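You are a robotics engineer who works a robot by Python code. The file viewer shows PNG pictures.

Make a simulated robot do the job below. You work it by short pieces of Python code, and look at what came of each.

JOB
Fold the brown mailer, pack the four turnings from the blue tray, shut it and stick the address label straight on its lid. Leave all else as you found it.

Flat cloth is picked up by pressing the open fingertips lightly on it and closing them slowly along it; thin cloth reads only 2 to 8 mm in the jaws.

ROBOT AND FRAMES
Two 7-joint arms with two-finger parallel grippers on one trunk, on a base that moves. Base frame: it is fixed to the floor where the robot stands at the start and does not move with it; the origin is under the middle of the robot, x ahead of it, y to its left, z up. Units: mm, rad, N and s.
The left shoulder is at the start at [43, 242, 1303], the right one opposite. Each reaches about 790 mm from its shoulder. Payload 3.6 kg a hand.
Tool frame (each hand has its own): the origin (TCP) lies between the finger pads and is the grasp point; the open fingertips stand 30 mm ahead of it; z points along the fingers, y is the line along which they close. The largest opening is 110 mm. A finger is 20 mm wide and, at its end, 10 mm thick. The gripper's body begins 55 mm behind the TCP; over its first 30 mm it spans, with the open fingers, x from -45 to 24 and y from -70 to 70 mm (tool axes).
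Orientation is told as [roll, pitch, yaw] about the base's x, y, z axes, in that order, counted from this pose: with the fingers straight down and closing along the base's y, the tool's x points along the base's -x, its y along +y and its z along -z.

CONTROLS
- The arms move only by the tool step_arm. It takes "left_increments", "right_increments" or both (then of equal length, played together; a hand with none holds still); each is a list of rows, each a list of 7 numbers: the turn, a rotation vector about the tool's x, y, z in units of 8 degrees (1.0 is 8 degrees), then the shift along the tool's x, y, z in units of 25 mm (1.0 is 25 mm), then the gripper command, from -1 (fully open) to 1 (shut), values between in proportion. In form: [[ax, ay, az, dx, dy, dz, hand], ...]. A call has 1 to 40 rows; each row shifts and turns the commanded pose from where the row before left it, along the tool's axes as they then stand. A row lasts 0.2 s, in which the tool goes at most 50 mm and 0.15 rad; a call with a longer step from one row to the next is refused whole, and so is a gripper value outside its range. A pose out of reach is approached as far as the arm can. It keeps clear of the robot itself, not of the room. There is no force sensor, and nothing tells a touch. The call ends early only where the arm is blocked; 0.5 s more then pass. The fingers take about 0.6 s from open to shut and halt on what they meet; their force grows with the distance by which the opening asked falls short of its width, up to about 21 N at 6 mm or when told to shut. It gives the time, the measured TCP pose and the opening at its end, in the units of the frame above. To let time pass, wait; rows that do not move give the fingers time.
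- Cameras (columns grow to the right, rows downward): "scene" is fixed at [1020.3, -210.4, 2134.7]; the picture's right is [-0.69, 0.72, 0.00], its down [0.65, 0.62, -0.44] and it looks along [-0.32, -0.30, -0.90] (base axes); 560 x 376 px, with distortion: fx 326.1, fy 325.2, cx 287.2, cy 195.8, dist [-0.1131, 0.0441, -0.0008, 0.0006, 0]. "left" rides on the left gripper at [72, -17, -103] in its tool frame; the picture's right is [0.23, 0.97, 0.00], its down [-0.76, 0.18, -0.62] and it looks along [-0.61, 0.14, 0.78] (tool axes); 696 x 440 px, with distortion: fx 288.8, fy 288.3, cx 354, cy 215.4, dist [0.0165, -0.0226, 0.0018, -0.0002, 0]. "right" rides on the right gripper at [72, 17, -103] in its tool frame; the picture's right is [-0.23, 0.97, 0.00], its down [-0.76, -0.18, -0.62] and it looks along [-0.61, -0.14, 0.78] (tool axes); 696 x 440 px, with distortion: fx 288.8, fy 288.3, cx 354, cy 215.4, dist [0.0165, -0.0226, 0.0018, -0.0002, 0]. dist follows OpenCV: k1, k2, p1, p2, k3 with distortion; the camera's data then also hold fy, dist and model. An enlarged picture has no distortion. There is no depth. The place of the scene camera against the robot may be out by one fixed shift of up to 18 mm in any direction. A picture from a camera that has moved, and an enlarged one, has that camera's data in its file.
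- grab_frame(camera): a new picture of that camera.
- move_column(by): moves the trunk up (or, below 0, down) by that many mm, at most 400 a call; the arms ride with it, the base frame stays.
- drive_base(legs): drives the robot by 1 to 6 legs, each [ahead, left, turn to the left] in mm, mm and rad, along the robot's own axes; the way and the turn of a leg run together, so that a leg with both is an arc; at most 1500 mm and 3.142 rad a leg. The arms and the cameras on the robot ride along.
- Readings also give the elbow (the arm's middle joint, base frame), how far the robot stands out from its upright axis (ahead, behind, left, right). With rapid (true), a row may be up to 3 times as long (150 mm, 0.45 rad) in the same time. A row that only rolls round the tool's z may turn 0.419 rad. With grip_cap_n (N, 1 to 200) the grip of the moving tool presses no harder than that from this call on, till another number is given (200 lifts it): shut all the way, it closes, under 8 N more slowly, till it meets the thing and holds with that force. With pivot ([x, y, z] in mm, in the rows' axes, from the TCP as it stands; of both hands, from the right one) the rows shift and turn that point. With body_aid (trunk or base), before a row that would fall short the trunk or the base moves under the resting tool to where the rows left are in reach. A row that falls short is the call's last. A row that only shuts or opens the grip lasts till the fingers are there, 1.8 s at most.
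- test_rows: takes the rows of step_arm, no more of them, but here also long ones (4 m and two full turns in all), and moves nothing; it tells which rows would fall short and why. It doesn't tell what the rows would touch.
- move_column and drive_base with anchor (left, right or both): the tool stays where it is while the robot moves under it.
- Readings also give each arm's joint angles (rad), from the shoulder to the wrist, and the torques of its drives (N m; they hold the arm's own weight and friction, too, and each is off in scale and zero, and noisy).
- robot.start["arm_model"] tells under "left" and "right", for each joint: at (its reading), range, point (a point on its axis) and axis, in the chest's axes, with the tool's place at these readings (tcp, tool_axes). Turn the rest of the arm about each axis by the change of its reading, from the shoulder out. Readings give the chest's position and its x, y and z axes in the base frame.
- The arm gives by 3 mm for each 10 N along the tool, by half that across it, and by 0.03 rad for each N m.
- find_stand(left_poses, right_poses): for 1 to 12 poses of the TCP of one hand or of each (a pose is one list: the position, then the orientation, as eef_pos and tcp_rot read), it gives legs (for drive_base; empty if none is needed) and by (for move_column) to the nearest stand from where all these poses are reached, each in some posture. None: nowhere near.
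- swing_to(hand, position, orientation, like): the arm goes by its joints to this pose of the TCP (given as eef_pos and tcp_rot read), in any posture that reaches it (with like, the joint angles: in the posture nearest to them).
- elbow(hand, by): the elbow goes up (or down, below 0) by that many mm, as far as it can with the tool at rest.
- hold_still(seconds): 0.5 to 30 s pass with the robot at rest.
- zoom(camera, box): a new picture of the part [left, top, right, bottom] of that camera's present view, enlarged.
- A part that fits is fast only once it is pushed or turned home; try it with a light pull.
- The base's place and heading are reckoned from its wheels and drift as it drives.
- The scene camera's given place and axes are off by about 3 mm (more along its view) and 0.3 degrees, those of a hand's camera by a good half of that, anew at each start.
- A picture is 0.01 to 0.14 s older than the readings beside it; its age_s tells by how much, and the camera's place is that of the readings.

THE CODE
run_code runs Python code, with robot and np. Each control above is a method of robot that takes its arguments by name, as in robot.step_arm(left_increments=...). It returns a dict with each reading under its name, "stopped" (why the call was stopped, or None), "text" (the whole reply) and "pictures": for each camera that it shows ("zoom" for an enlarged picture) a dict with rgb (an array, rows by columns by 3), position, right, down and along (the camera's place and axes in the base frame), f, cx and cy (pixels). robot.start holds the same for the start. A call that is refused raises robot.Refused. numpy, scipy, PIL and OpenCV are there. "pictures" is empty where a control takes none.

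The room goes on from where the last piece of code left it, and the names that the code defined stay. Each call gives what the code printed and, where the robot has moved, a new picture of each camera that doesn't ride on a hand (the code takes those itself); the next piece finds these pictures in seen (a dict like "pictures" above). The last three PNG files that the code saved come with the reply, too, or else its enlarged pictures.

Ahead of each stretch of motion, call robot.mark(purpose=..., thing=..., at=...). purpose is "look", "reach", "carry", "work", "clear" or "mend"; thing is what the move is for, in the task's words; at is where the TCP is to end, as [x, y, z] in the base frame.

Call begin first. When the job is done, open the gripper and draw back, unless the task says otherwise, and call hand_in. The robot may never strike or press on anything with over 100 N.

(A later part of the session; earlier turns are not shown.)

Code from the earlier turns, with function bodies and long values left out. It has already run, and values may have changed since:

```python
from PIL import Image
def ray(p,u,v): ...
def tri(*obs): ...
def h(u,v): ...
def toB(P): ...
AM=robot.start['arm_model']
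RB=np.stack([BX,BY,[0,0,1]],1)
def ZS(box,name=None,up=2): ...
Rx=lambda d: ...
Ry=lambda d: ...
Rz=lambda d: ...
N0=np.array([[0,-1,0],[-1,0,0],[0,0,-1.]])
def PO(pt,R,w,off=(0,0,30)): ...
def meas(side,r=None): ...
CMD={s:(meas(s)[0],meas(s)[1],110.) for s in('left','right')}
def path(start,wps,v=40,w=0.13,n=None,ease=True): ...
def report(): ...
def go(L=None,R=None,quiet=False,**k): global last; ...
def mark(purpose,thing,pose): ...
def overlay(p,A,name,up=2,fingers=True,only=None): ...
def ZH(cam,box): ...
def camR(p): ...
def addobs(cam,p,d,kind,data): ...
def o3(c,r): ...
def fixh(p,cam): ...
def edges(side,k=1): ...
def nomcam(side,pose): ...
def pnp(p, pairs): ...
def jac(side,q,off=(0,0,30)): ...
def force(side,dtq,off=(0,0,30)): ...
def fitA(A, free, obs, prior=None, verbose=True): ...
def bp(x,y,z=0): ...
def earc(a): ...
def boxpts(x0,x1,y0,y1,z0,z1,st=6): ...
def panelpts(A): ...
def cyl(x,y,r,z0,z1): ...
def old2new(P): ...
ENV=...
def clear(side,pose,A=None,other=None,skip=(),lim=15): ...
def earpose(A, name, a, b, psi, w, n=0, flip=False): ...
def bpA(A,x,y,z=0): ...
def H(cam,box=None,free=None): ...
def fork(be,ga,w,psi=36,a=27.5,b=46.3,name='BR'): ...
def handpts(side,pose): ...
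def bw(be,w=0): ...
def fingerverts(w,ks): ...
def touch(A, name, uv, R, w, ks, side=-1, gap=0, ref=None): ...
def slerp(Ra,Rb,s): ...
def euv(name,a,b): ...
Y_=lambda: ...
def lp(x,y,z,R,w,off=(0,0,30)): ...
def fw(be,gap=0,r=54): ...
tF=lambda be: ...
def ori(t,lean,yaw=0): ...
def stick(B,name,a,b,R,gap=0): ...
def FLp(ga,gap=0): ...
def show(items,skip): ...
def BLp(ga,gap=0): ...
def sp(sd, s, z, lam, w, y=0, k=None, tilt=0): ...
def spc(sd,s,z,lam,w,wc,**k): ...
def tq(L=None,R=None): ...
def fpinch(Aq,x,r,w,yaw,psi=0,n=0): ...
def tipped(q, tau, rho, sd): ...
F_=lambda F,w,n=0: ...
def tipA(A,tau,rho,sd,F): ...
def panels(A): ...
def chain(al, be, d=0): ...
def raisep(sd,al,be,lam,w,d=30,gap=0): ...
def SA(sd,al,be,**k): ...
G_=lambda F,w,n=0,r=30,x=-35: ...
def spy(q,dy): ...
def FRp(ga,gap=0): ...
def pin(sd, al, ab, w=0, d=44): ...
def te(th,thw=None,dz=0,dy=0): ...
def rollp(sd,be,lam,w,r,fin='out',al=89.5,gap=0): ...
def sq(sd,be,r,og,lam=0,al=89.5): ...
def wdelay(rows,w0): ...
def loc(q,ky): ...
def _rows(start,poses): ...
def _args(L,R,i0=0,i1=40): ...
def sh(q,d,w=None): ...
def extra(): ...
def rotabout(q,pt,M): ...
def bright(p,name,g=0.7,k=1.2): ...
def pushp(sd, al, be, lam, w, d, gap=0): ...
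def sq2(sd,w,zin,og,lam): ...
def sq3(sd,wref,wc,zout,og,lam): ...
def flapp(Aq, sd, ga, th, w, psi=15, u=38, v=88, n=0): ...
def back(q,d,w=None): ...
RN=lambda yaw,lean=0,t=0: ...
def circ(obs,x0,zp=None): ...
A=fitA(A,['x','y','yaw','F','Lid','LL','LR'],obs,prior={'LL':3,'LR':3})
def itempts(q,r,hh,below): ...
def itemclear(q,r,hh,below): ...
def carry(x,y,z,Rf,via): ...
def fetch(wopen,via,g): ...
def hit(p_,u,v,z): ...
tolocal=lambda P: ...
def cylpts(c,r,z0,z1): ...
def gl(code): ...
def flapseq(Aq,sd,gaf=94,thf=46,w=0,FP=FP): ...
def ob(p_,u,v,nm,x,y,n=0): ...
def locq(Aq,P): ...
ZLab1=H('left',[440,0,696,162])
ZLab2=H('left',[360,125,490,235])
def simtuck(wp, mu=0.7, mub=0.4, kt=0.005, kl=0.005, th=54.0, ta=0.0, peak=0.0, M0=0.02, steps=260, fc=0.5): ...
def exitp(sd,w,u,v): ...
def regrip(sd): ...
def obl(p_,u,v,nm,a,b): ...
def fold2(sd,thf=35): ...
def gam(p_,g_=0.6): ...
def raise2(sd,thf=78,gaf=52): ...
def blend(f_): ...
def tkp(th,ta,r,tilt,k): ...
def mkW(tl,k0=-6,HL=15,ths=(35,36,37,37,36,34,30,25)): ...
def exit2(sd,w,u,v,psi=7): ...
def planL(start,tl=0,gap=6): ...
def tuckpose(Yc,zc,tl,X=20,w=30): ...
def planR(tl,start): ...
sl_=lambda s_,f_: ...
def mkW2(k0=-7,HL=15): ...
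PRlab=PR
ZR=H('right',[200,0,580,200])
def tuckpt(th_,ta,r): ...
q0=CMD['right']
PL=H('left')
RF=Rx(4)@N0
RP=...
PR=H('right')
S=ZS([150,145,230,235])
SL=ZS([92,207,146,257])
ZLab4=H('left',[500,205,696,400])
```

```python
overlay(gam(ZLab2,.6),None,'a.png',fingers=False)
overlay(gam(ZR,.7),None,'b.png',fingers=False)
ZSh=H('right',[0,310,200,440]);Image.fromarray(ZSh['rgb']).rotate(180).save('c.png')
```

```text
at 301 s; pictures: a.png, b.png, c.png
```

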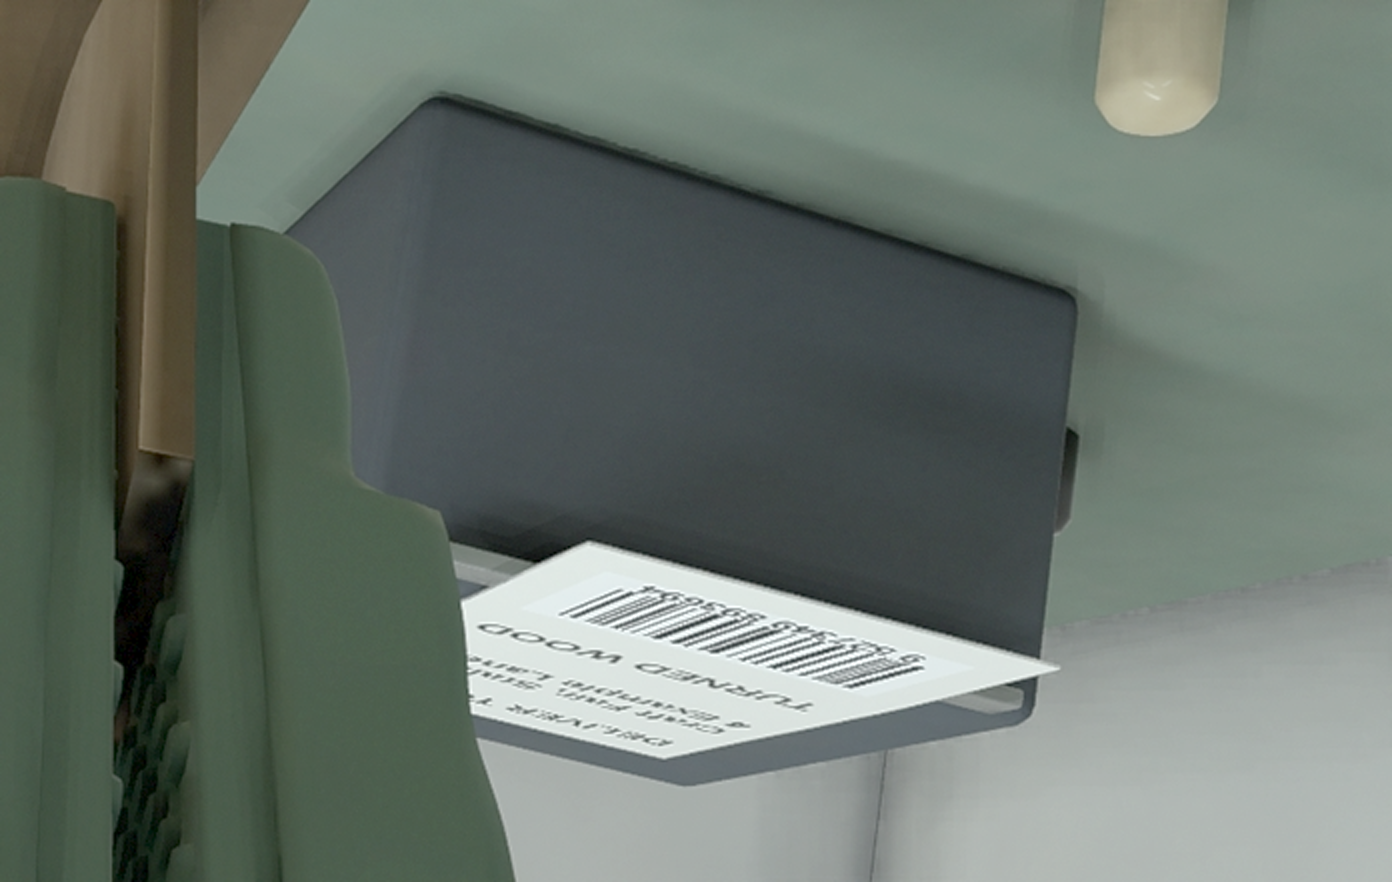

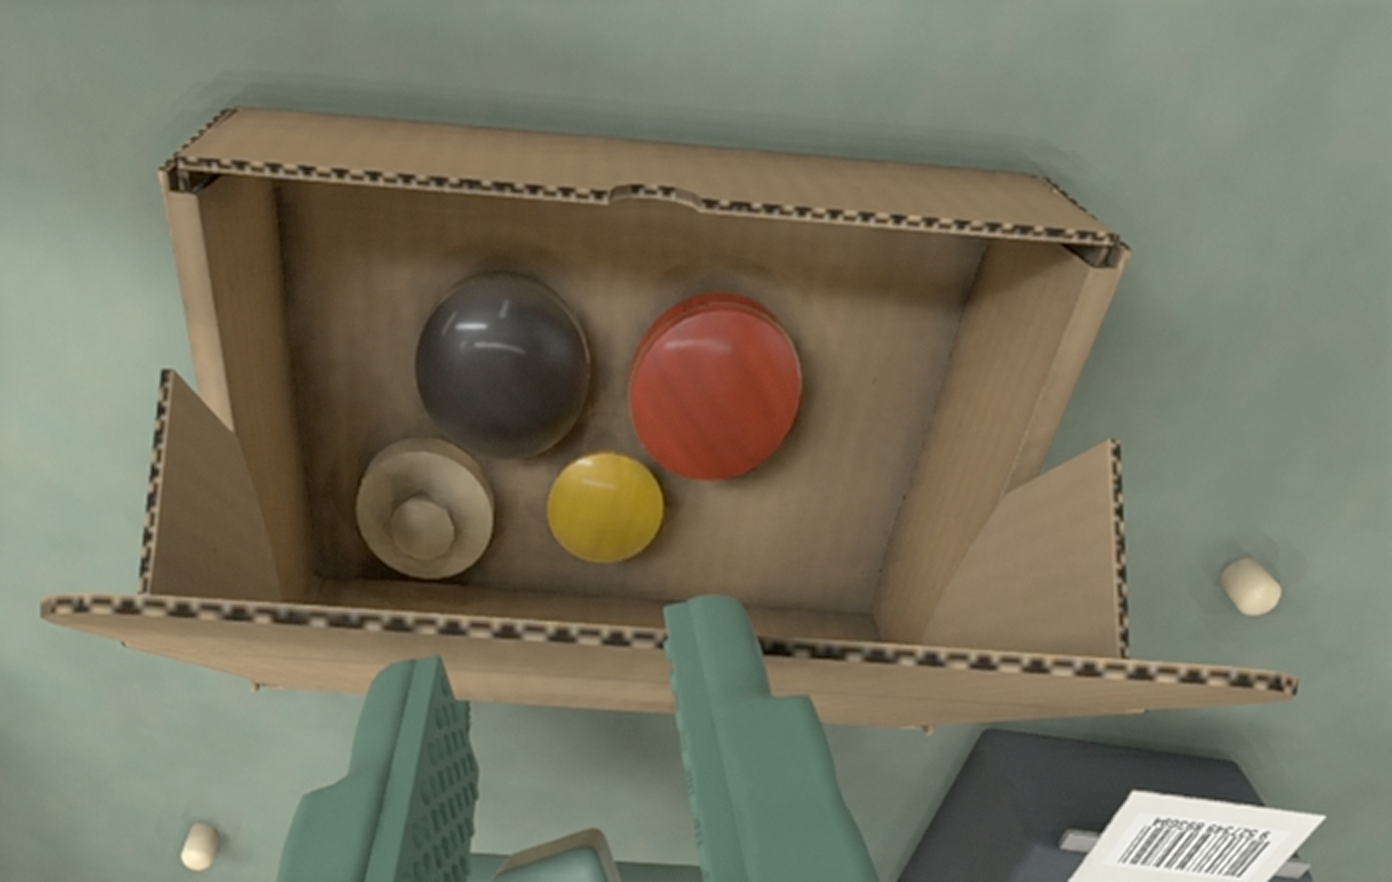

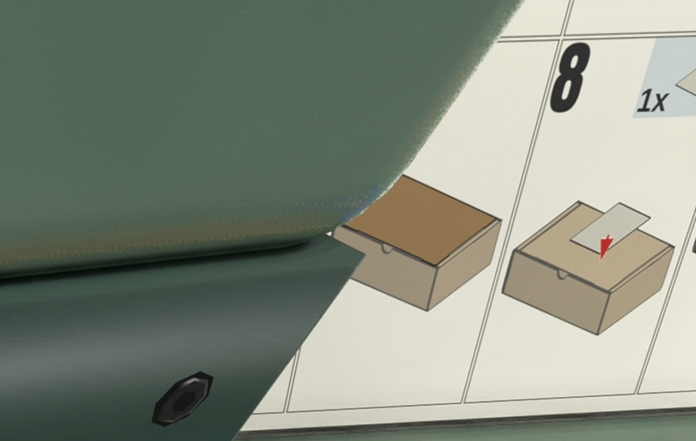

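```python
def T3(*o):
    X,r=tri(*[(p_,*h(u,v)) for p_,u,v in o]);return np.round(toB(X),1),r
LB={}
LB['FR']=T3((SL,827,375),(ZLab1,101,413),(ZLab2,589,541),(ZLab4,1016,250),(ZR,1134,790))
LB['FL']=T3((SL,636,611),(ZLab2,1062,668),(ZLab4,1400,361),(ZR,1327,815))
LB['BR']=T3((SL,510,184),(ZLab1,788,676))
LB['BL']=T3((SL,314,410),(ZLab1,1388,59),(ZLab2,666,759))
LB['barFR']=T3((SL,789,299),(ZLab1,208,555),(ZLab4,806,345))
LB['barBR']=T3((SL,769,287),(ZLab1,253,571),(ZLab4,768,389))
LB['barFL']=T3((SL,537,603),(ZLab4,1296,481))
LB['baseFR']=T3((SL,890,348),(ZLab2,438,96),(ZLab4,445,97),(ZR,990,729))
LB['baseFL']=T3((SL,612,688),(ZLab2,1075,295),(ZLab4,900,222),(ZR,1236,762))
LB['topBR']=T3((SL,497,87),(ZLab1,795,832))
LB['peg2top']=T3((SL,955,652),(ZLab2,1155,112),(ZR,1256,592))
for k_,v_ in LB.items(): print(k_,v_)
for z_ in(58,60,62): print(z_,[np.round(hit(SL,u,v,z_),1) for u,v in((827,375),(636,611),(314,410),(510,184))])
print(AM['left']['range'])
```

```text
FR (array([-223.4,  167.8,   72.4]), [2.7, 2.5, 0.9, 1.1, 0.5])
FL (array([-297.9,  161.8,   73.5]), [1.6, 1.2, 1.8, 0.3])
BR (array([-230.3,  270.2,   87.4]), [2.4, 2.4])
BL (array([-304.7,  275.3,   75.1]), [2.2, 2.8, 1.5])
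barFR (array([-212.5,  192.7,   72.4]), [2.8, 2.8, 0.6])
barBR (array([-213. ,  200.1,   73.1]), [3.4, 2.5, 1.0])
barFL (array([-309.4,  185.4,   74.6]), [1.6, 1.6])
baseFR (array([-205.1,  200.8,    0.6]), [1.6, 1.3, 1.7, 0.9])
baseFL (array([-319.6,  193.7,    1.4]), [0.9, 1.5, 0.9, 0.4])
topBR (array([-211.3,  299.9,   80.2]), [2.5, 2.5])
peg2top (array([-259.7,  111. ,   17.9]), [0.6, 1.6, 1.7])
58 [array([-221.1,  174.4,   58. ]), array([-297.3,  169.9,   58. ]), array([-303.8,  285.5,   58. ]), array([-227.5,  289.4,   58. ])]
60 [array([-221.1,  173.1,   60. ]), array([-297.3,  168.7,   60. ]), array([-303.7,  284.1,   60. ]), array([-227.6,  288. ,   60. ])]
62 [array([-221.2,  171.9,   62. ]), array([-297.2,  167.5,   62. ]), array([-303.6,  282.7,   62. ]), array([-227.6,  286.6,   62. ])]
[[-1.15192, 2.96706], [-0.40143, 2.56563], [-2.56563, 2.56563], [0.03491, 2.51327], [-2.86234, 2.86234], [-2.86234, 2.86234], [-3.00197, 3.00197]]
at 301 s; pictures: none, as the robot has not moved
```

```python
A.update(F=88.3,Tuck=90,LL=87,LR=87)
LAB=dict(x=-260.7,y=164.8,z=73.0,yaw=4.0)   # middle of the label's near edge
def RH(yaw,pitch=0,roll=0): return Rz(yaw)@Rx(-pitch)@Ry(roll)@np.array([[-1,0,0],[0,0,1],[0,1,0.]]).T if False else Rz(yaw)@Rx(-pitch)@Ry(roll)@np.stack([[-1,0,0],[0,0,1],[0,1,0.]],1)
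print(np.round(RH(0,8),2),np.linalg.det(RH(0)))
def labpose(d,w,dz=0,pitch=0,dx=0): return PO(np.array([LAB['x'],LAB['y'],LAB['z']+dz])+Rz(LAB['yaw'])@[dx,d,0],RH(LAB['yaw'],pitch),w)
ENV['peg2']=cylpts((-260.5,111.5),8.5,-3,26);ENV['peg4']=cylpts((-363,228),8.5,-3,26)
ENV['disp']=(Rz(4)@(boxpts(-58,58,31,140,-3.6,73,4)).T).T+[LAB['x'],LAB['y'],0]
print(hit(SL,345,697,15))
q0=CMD['left'];preL=labpose(-16,22,0,1)
Rm=lambda f_:slerp(q0[1],preL[1],f_)
wl=[sh(q0,(0,7,6)),PO((-55,198,105),Rm(.05),90),PO((-150,178,145),Rm(.4),60),PO((-230,150,135),Rm(.8),35),PO((-256,143,100),Rm(.97),24),preL]
LP=path(q0,wl,v=38,w=0.14)
RW=Ry(12)@Rz(90)@N0;q1=CMD['right'];wait=lp(75,5,135,RW,50)
wr=[sh(q1,(0,-9,2)),lp(25,-95,100,slerp(RF,RW,.1),58),lp(70,-50,135,slerp(RF,RW,.6),54),wait]
RP=path(q1,wr,v=38,w=0.14,n=len(LP))
for a_,b_ in zip(LP,RP): print(np.round(a_[0]+a_[1][:,2]*30),clear('left',a_,A,b_,lim=14),'|',loc(b_,0),clear('right',b_,A,None,lim=12))
gl_=labpose(16,22);print(clear('left',gl_,A,wait,lim=14))
place=PO(bpA(A,0,-40,83),RH(A['yaw'],8),0)
rest=[gl_,labpose(-10,0,25,3),PO((-150,90,120),RH(6,6),0),PO(bpA(A,0,-40,105),RH(A['yaw'],8),0),place,back(place,35)]
print(len(LP),tq(LP,RP));print(tq(LP[1::2]+[LP[-1]]+rest,None));print(tq(None,RP+[lp(0,20,72,RW,50),lp(-25,0,72,RW,80)]))
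```

```text
[[-1.    0.    0.  ]
 [ 0.    0.14  0.99]
 [ 0.    0.99 -0.14]] 1.0
[-359.33305209  245.99822039   15.        ]
[-37. 194.  64.] ['f+-B 12', 'f+-Lid 12', 'f--B 10', 'f--Lid 11'] | [  4.8 -92.1  60.4] ['f+-F 5', 'f+-Lid 10', 'f+-Tuck 9', 'f--F 4', 'f--Lid 9', 'f--Tuck 8']
[-52. 198. 102.] [] | [ 16.9 -93.9  85.5] []
[-68. 199. 114.] [] | [ 27.1 -95.2 102.3] []
[-85. 197. 124.] [] | [ 34.3 -94.2 109.7] []
[-103.  192.  132.] [] | [ 41.4 -91.2 116.2] []
[-120.  187.  138.] [] | [ 48.3 -86.5 121.7] []
[-136.  182.  143.] [] | [ 54.6 -80.5 126.3] []
[-152.  178.  145.] [] | [ 60.2 -73.6 129.9] []
[-166.  174.  146.] [] | [ 64.7 -66.2 132.5] []
[-179.  169.  146.] [] | [ 68.  -58.7 134.2] []
[-192.  164.  145.] [] | [ 69.8 -51.4 135. ] []
[-203.  160.  143.] [] | [ 70.5 -44.4 135. ] []
[-215.  155.  140.] [] | [ 71.3 -37.  135.1] []
[-226.  151.  137.] [] | [ 72.  -29.3 135.1] []
[-236.  148.  132.] [] | [ 72.8 -21.1 135.1] []
[-247.  145.  121.] [] | [ 73.6 -12.7 135.1] []
[-255.  143.  104.] [] | [ 74.3  -4.  135.1] []
[-258.  146.   85.] [] | [ 74.8   2.3 135. ] []
[-260.  149.   73.] [] | [ 75.   5. 135.] []
['body-peg2 8']
19 every row is in reach
every row is in reach
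right hand would fall short: row 21 (row 21: the arm would meet the other arm; short by 12.0 mm and 0.0 rad; the last pose is in reach with the trunk moved by -200.0 mm; with body_aid the robot looks for a place from which the row
at 301 s; pictures: scene
```

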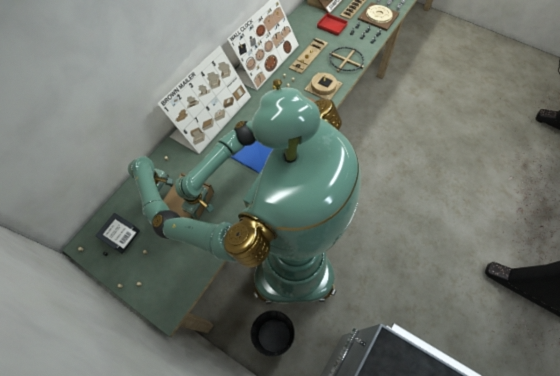

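```python
mark('reach','address label on its dispenser',preL)
go(LP,RP)
PR=H('right');overlay(gam(PR,.8),A,'a.png',only=('Lid','F'))
PL=H('left');overlay(gam(PL,.8),None,'c.png')
S=ZS([95,150,235,270]);overlay(gam(S,.7),A,'b.png',only=('Lid','F'))
```

```text
left tcp [-258.   118.2   73.6] tip [-260.1  148.1   73.2] err [-0.5 -0.7  0.1] rot err [0.2 0.2 0.2] w 21.9 / 22.0 elbow [-348. -207.  310.]
   q [0.988, 0.979, -1.965, 1.531, -0.702, -1.353, 1.396] tq [11.32, 6.47, 4.06, 1.23, -0.37, -0.79, 0.0]
right tcp [ 63.3 118.2 165.6] tip [ 57.2 117.2 136.2] err [-1.4  0.6  1.3] rot err [-0.3 -0.1  0. ] w 50.3 / 50.0 elbow [352. -16. 310.]
   q [1.166, 0.035, -1.14, 1.262, 1.744, -1.957, 0.08] tq [15.55, -3.05, 6.22, 3.02, 0.14, 0.29, -0.05]
t 304.9 stopped None chest [ 150.8 -336.7  438.7]
at 305 s; pictures: scene, a.png, c.png, b.png
```

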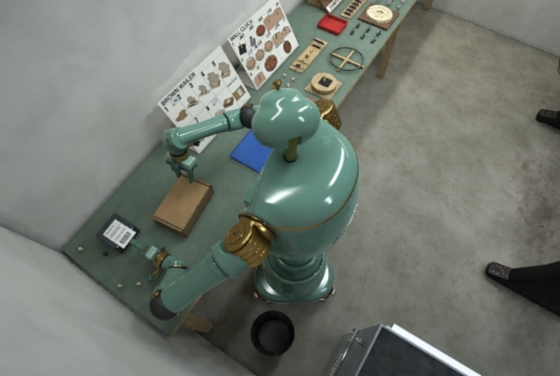

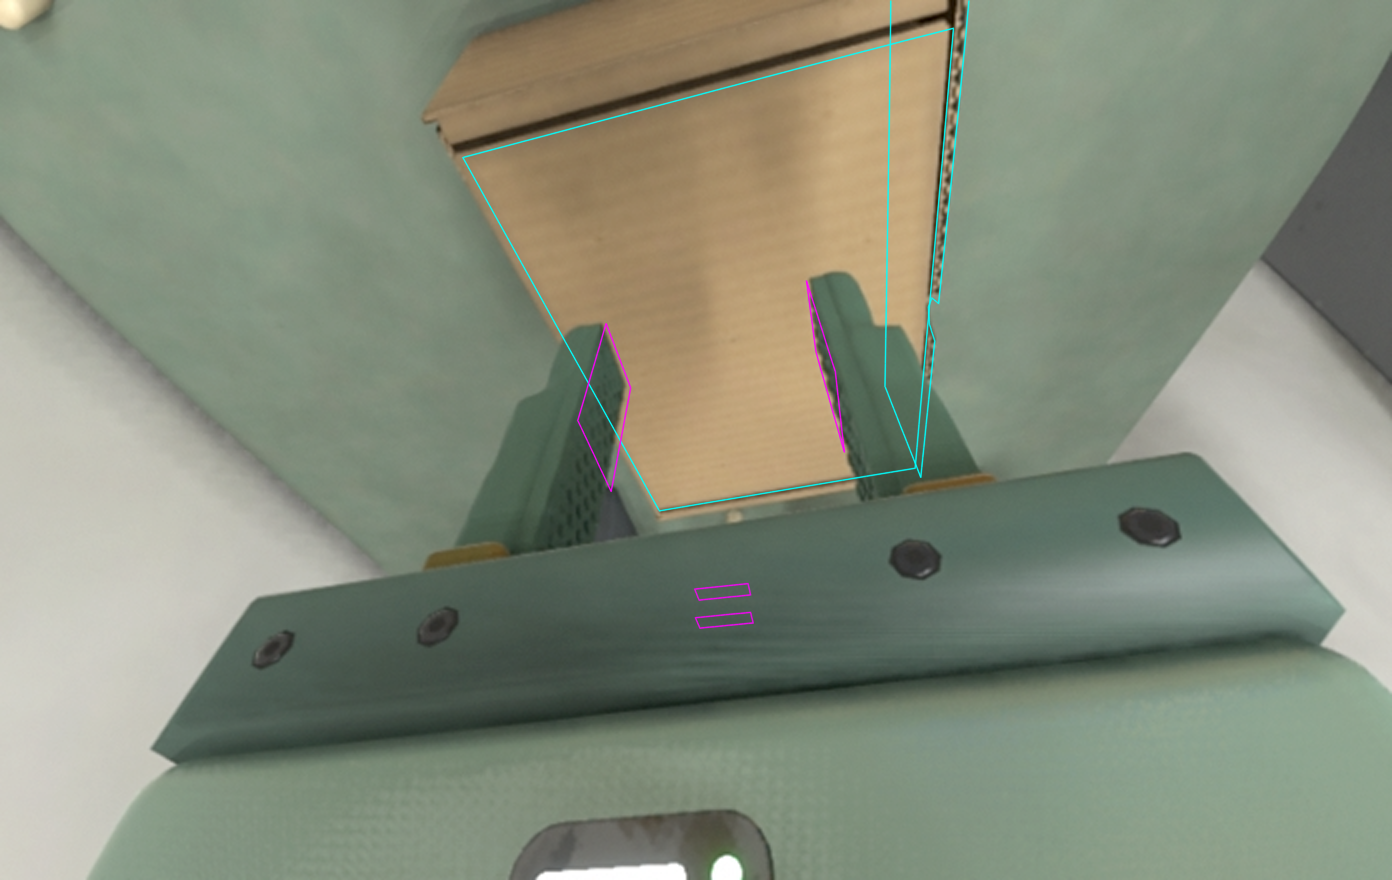

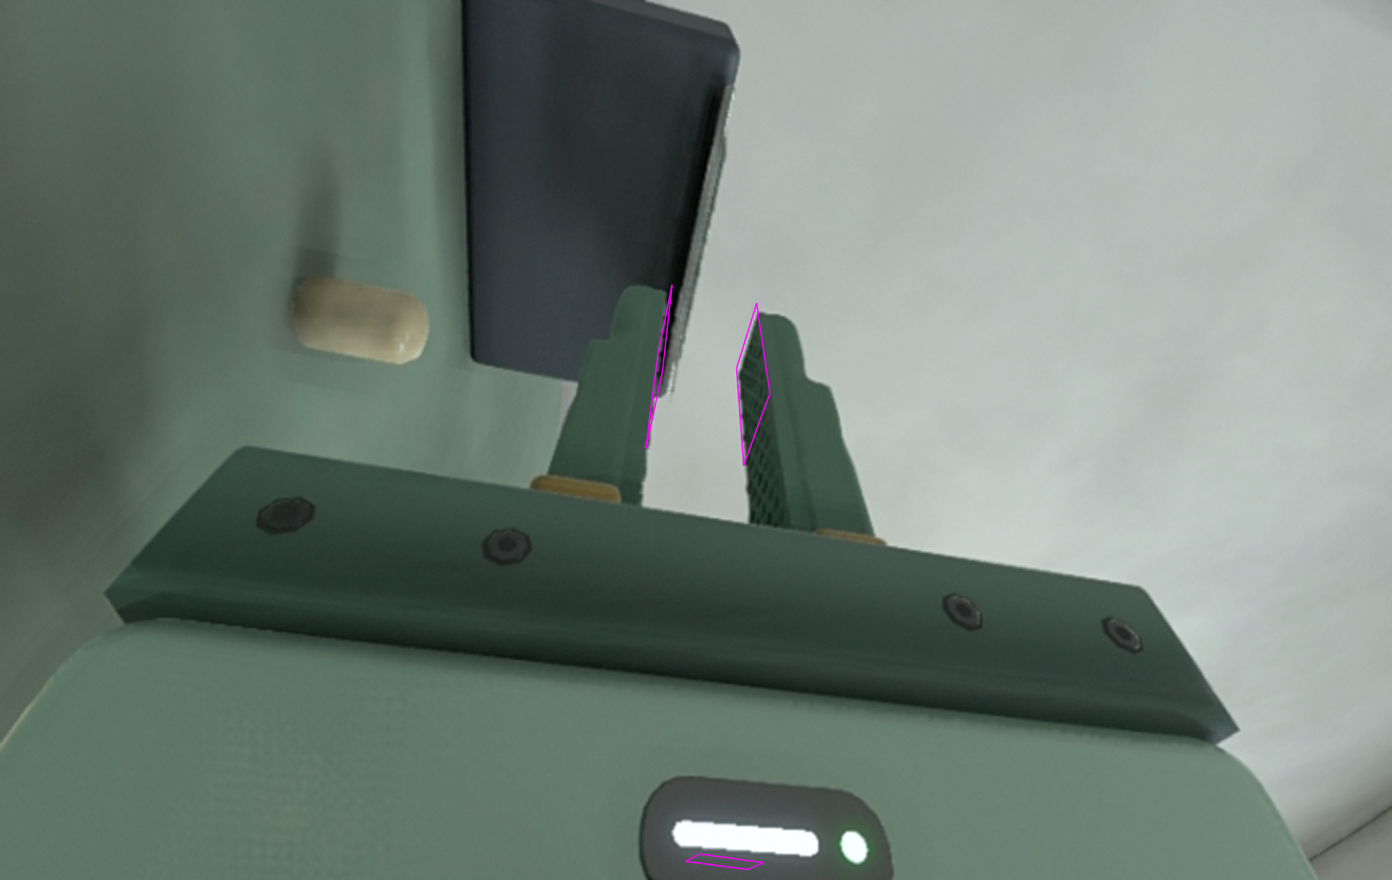

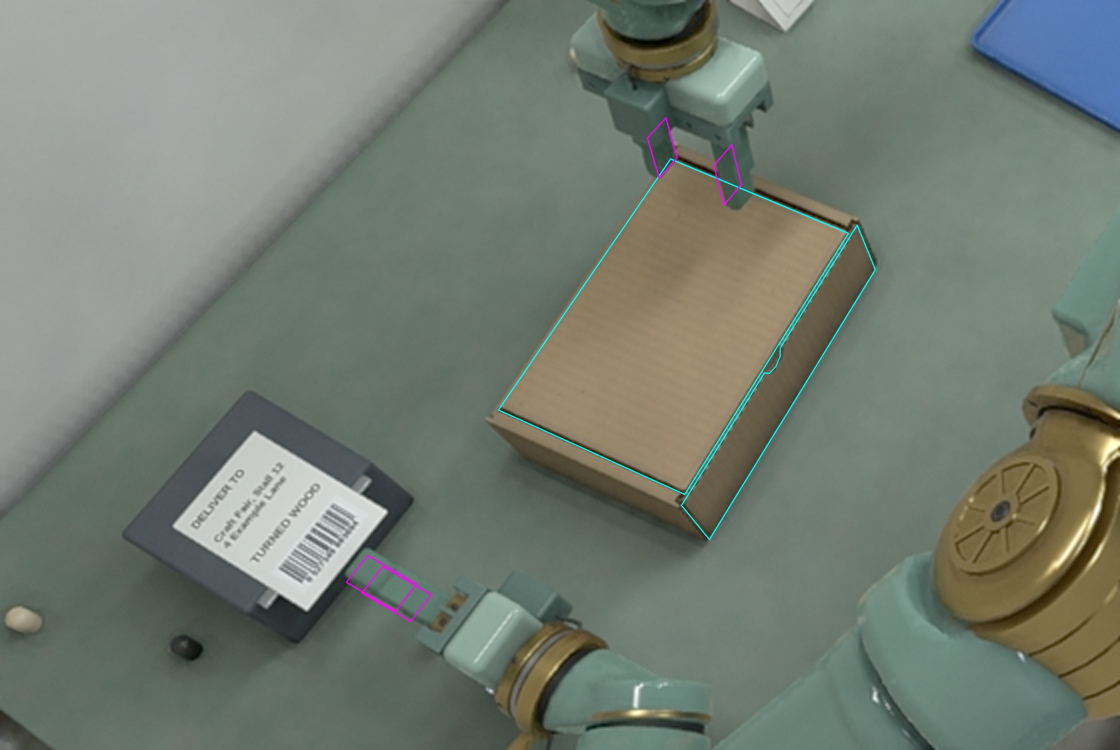

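```python
ZL=H('left',[270,10,450,215]);overlay(gam(ZL,.7),None,'a.png')
SL=ZS([100,210,165,265]);overlay(gam(SL,.8),None,'b.png')
print(np.round(toB(ZL['position']),1))
```

```text
[-321.9    7.8   59.1]
at 305 s; pictures: a.png, b.png
```

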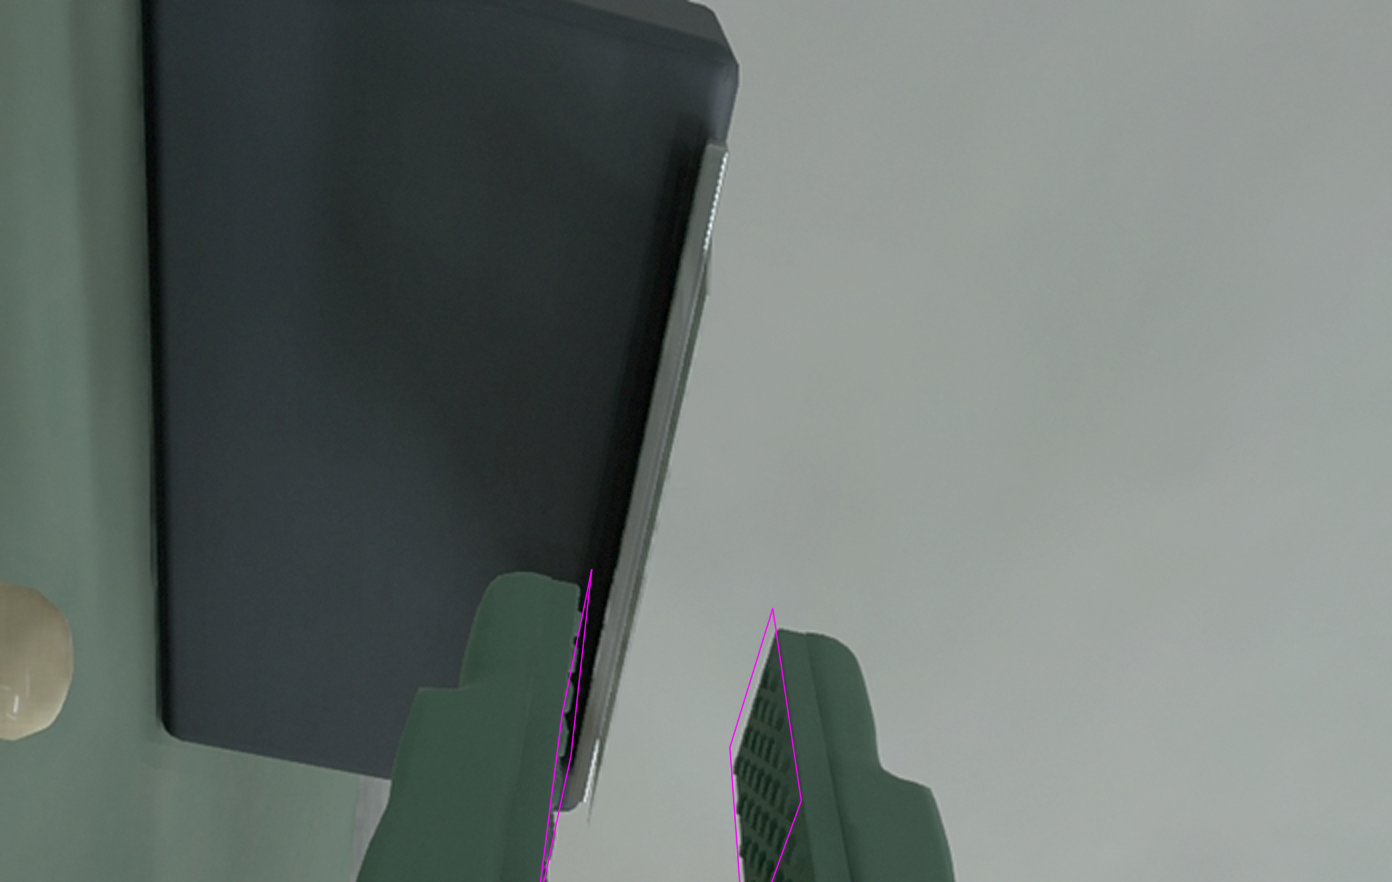

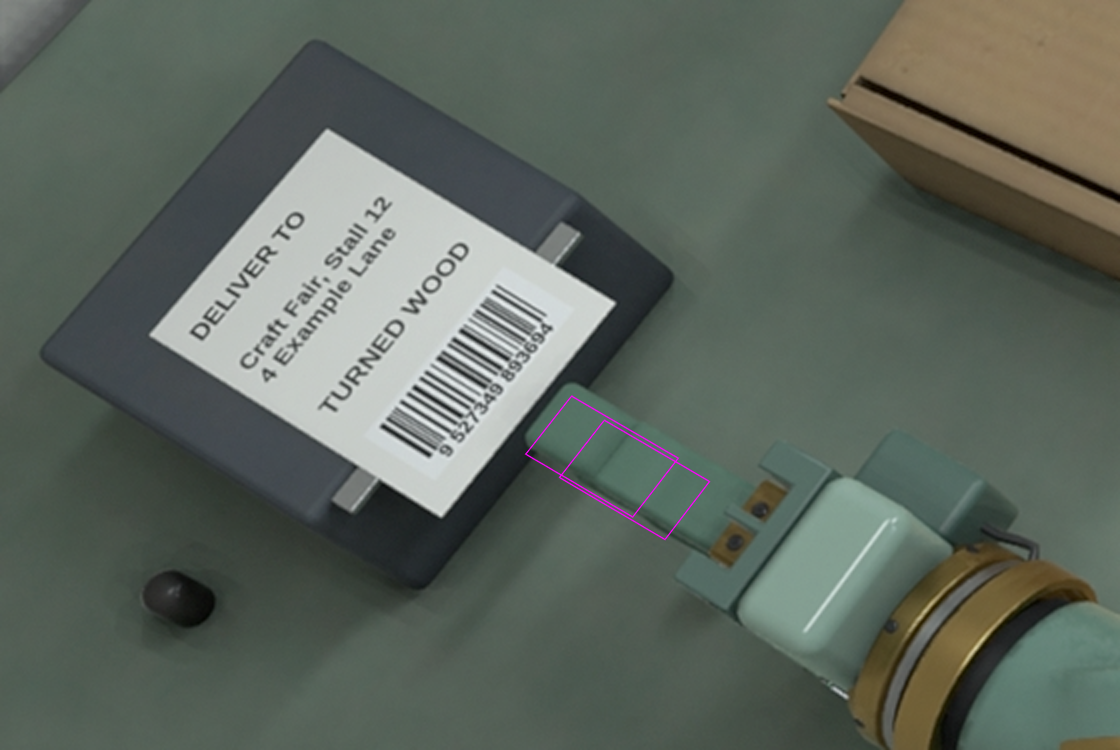

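```python
FR=T3((ZL,590,822),(ZLab1,101,413),(ZLab2,589,541),(ZLab4,1016,250));FL=T3((ZL,708,293),(ZLab2,1062,668),(ZLab4,1400,361),(ZR,1327,815));print(FR,FL)
def hitY(p_,u,v,Y):
    o,d=ray(p_,*h(u,v));o=toB(o);d=RB.T@d;return np.round(o+d*(Y-o[1])/d[1],1)
print(hitY(ZL,590,822,167.5),hitY(ZL,708,293,162),'bar',hitY(ZL,728,150,186))
print('peg top',T3((PL,426,327),(ZLab2,1155,120),(ZR,1260,597)),'peg mid',T3((PL,360,320),(ZLab2,1162,50),(ZR,1250,586)))
c4=[hit(SL,u,v,72.3) for u,v in((617,301),(442,519),(149,335),(327,128))];print(np.round(c4,1))
print('yaw',[round(np.degrees(np.arctan2(*(c4[a_]-c4[b_])[1::-1]))-o_,1) for a_,b_,o_ in((0,1,0),(3,2,0),(3,0,90),(2,1,90))],'size',np.linalg.norm(c4[0]-c4[1]),np.linalg.norm(c4[0]-c4[3]))
```

```text
(array([-224.2,  168.9,   71.7]), [2.0, 1.6, 0.7, 1.5]) (array([-300.3,  163.6,   71.7]), [2.3, 0.8, 1.5, 0.2])
[-223.7  167.5   70. ] [-299.5  162.    69.5] bar [-312.4  186.    69.7]
peg top (array([-263.3,  113.4,   16.4]), [0.4, 1.3, 1.3]) peg mid (array([-263.5,  113.3,    6.3]), [2.2, 1.9, 0.5])
[[-221.3  165.6   72.3]
 [-297.5  160.8   72.3]
 [-303.7  275.2   72.3]
 [-228.1  279.5   72.3]]
yaw [np.float64(3.6), np.float64(3.2), np.float64(3.4), np.float64(3.1)] size 76.40642126089361 114.12070612914353
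at 305 s; pictures: none, as the robot has not moved
```

```python
LAB.update(x=-261.2,y=165.5,z=70.6,yaw=3.4);ENV['peg2']=cylpts((-263,113),8,-3,23)
gl_=labpose(16,16,0,0.5);print(clear('left',gl_,A,None,lim=14))
LP=[labpose(-9,20,0.8,0.8),labpose(5,18,0,.5),labpose(14,16,0,.5),gl_]
go(LP,None,quiet=True);report()
ZL=H('left',[270,10,450,215]);overlay(gam(ZL,.7),None,'a.png')
SL=ZS([100,210,165,265]);overlay(gam(SL,.8),None,'b.png')
```

```text
['body-peg2 9']
left tcp [-260.7  151.    69.8] tip [-262.4  181.    69.6] err [-0.3 -0.5 -1.1] rot err [ 0.2 -0.2 -0.2] w 16.0 / 16.0 elbow [-331. -186.  310.]
   q [1.03, 0.904, -1.988, 1.396, -0.721, -1.288, 1.454] tq [11.72, 5.84, 4.06, 0.79, -0.35, -0.9, 0.01]
right tcp [ 62.9 116.6 166.4] tip [ 56.8 115.5 137. ] err [-1.8 -1.   2.1] rot err [-0.3 -0.1  0. ] w 50.3 / 50.0 elbow [352. -16. 310.]
   q [1.164, 0.033, -1.141, 1.265, 1.744, -1.955, 0.084] tq [15.72, -2.4, 6.02, 2.97, 0.11, 0.21, -0.04]
t 306.2 stopped None chest [ 150.8 -336.6  439.2]
at 306 s; pictures: scene, a.png, b.png
```

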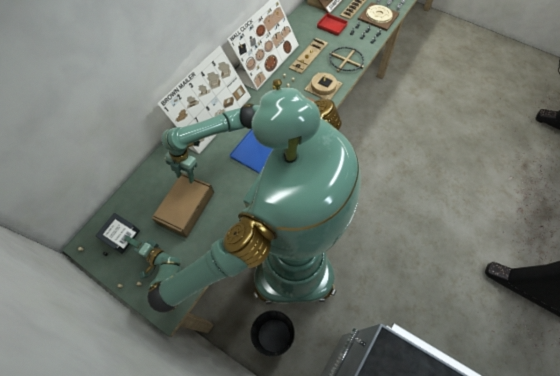

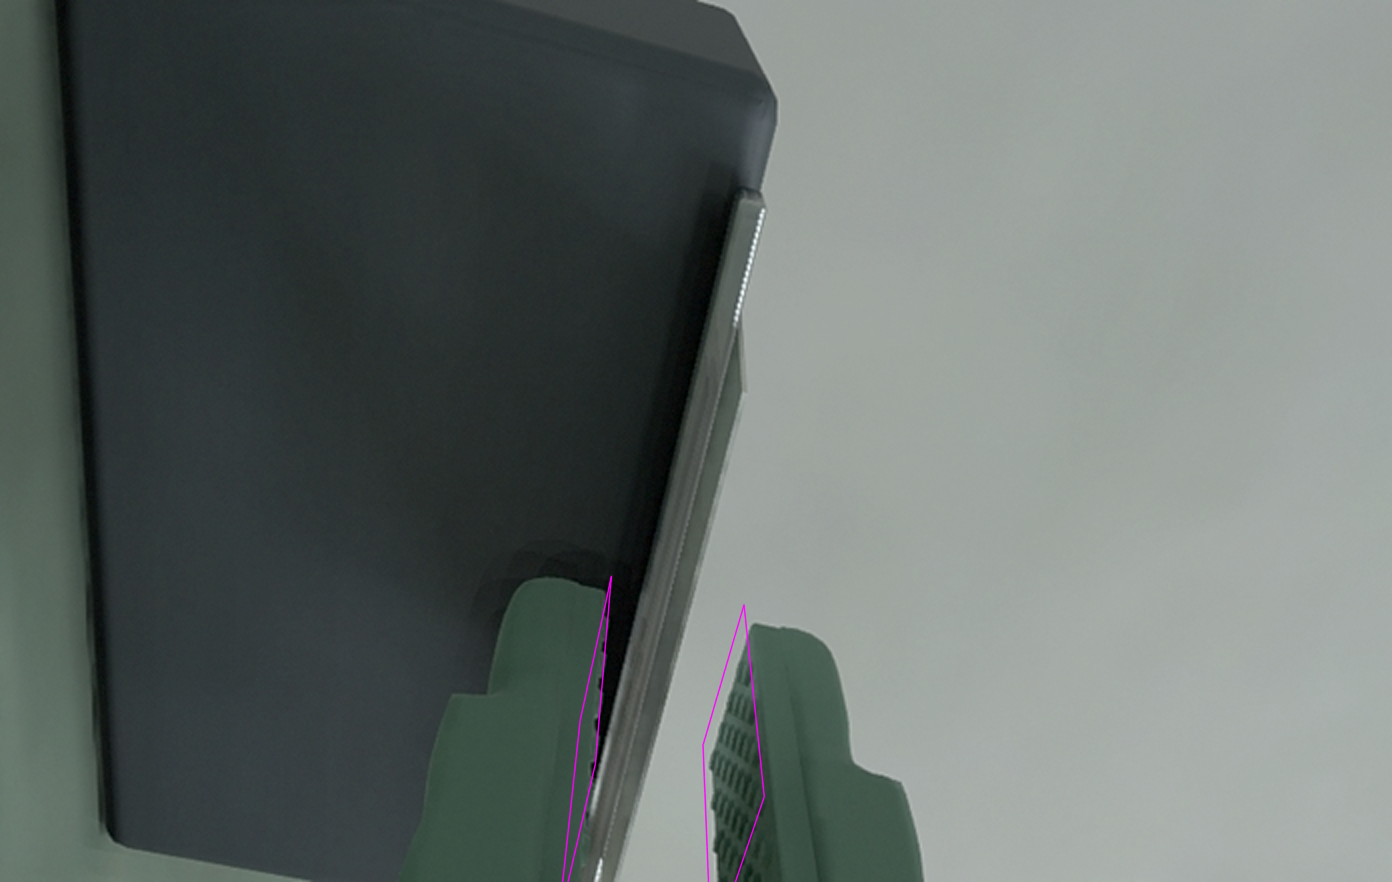

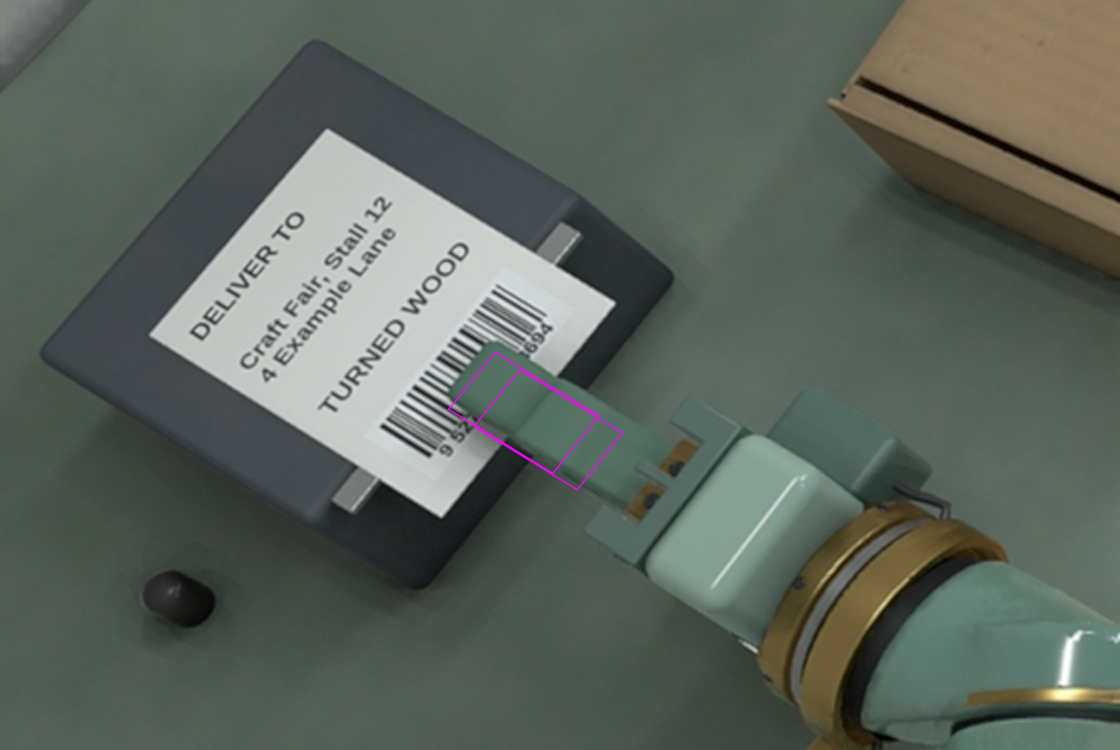

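```python
g0=labpose(16,0,0.6,0.5)
go([g0],None,quiet=True);print(meas('left')[2])
LP=[labpose(15.5,0,3,1),labpose(14.5,0,8,2),labpose(13.5,0,13,3)]
mark('carry','address label: peel it off the dispenser',LP[-1])
go(LP,None)
PL=H('left');overlay(gam(PL,.8),None,'a.png')
SL=ZS([100,210,165,265]);overlay(gam(SL,.8),None,'b.png')
```

```text
0.2
left tcp [-259.9  148.7   86. ] tip [-261.6  178.6   84.5] err [ 0.3 -0.3  0.8] rot err [ 0.1 -0.  -0.1] w 0.2 / 0.0 elbow [-343. -193.  326.]
   q [1.082, 0.962, -1.998, 1.501, -0.688, -1.229, 1.365] tq [11.24, 4.78, 4.42, 0.47, -0.52, -0.91, 0.09]
right tcp [ 63.1 116.6 166.3] tip [ 57.  115.6 136.9] err [-1.6 -1.   2. ] rot err [-0.3 -0.1 -0.1] w 50.3 / 50.0 elbow [352. -16. 310.]
   q [1.164, 0.033, -1.141, 1.265, 1.744, -1.955, 0.084] tq [15.49, -2.55, 5.96, 3.21, 0.13, 0.18, 0.0]
t 307.8 stopped None chest [ 150.9 -336.5  439.2]
at 308 s; pictures: scene, a.png, b.png
```

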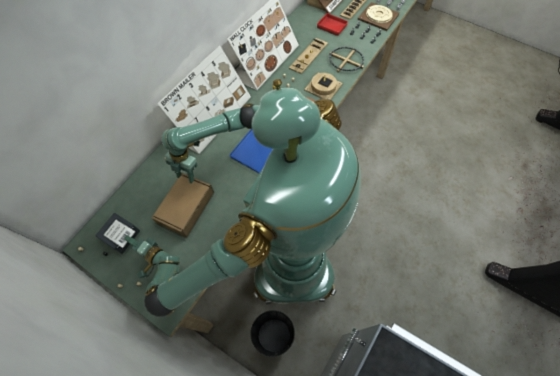

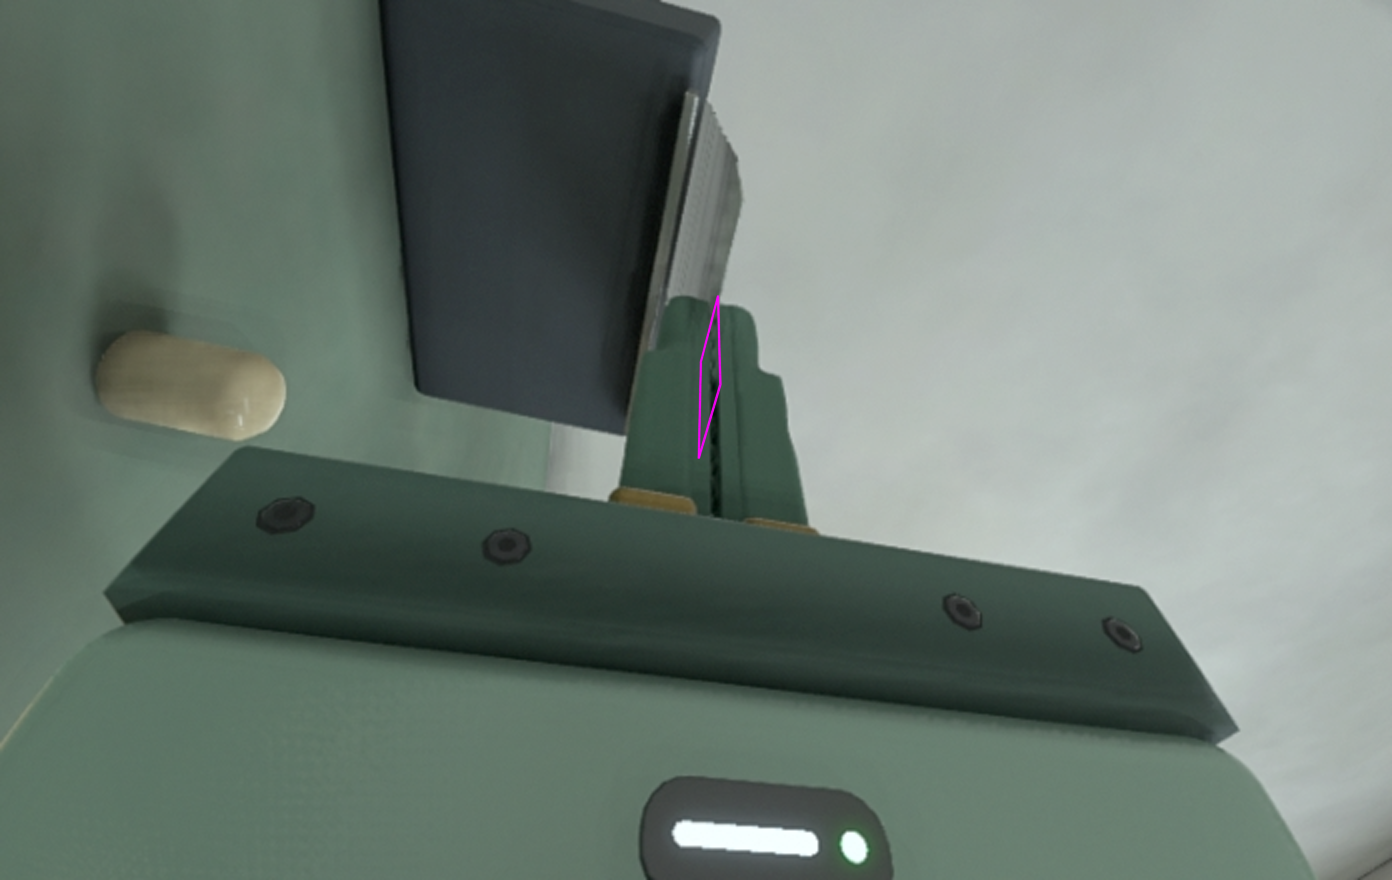

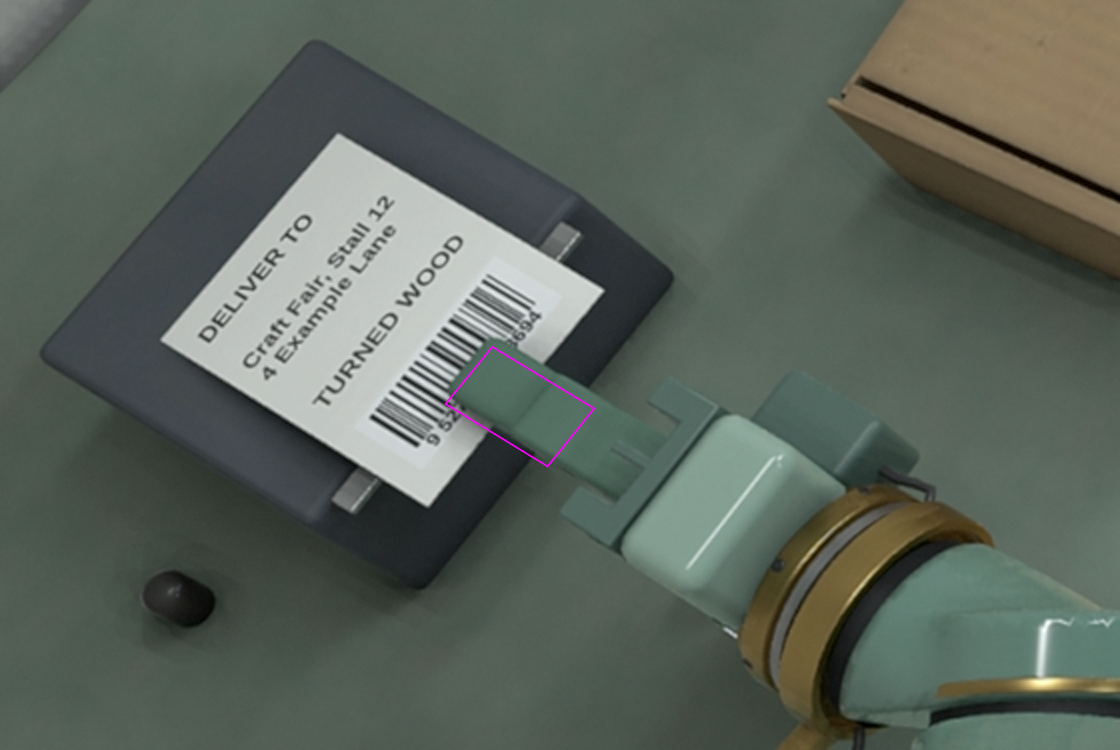

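```python
q0=CMD['left'];mid=PO((-225,150,140),RH(4.5,2),0)
LP=path(q0,[labpose(8,0,40,2.5),mid],v=26,w=0.1)
mark('carry','address label to the lid of the mailer',PO(bpA(A,0,-40,85),RH(A['yaw'],5),0))
go(LP,None)
PL=H('left');overlay(gam(PL,.8),None,'a.png')
SL=ZS([95,190,175,260]);overlay(gam(SL,.8),None,'b.png')
```

```text
left tcp [-221.9  119.9  142.2] tip [-224.1  149.8  141.2] err [ 0.8 -0.2  1.2] rot err [ 0.1  0.2 -0.3] w 0.2 / 0.0 elbow [-365. -213.  345.]
   q [1.136, 1.072, -1.974, 1.833, -0.538, -1.34, 1.147] tq [10.15, 4.16, 4.81, 1.56, -0.7, -0.83, 0.1]
right tcp [ 62.9 116.5 166.4] tip [ 56.8 115.4 137. ] err [-1.8 -1.1  2.1] rot err [-0.3 -0.1  0. ] w 50.3 / 50.0 elbow [350. -15. 310.]
   q [1.162, 0.033, -1.141, 1.264, 1.742, -1.955, 0.082] tq [15.63, -2.29, 5.92, 3.28, 0.1, 0.22, -0.01]
t 309.4 stopped None chest [ 150.9 -336.9  439.1]
at 309 s; pictures: scene, a.png, b.png
```

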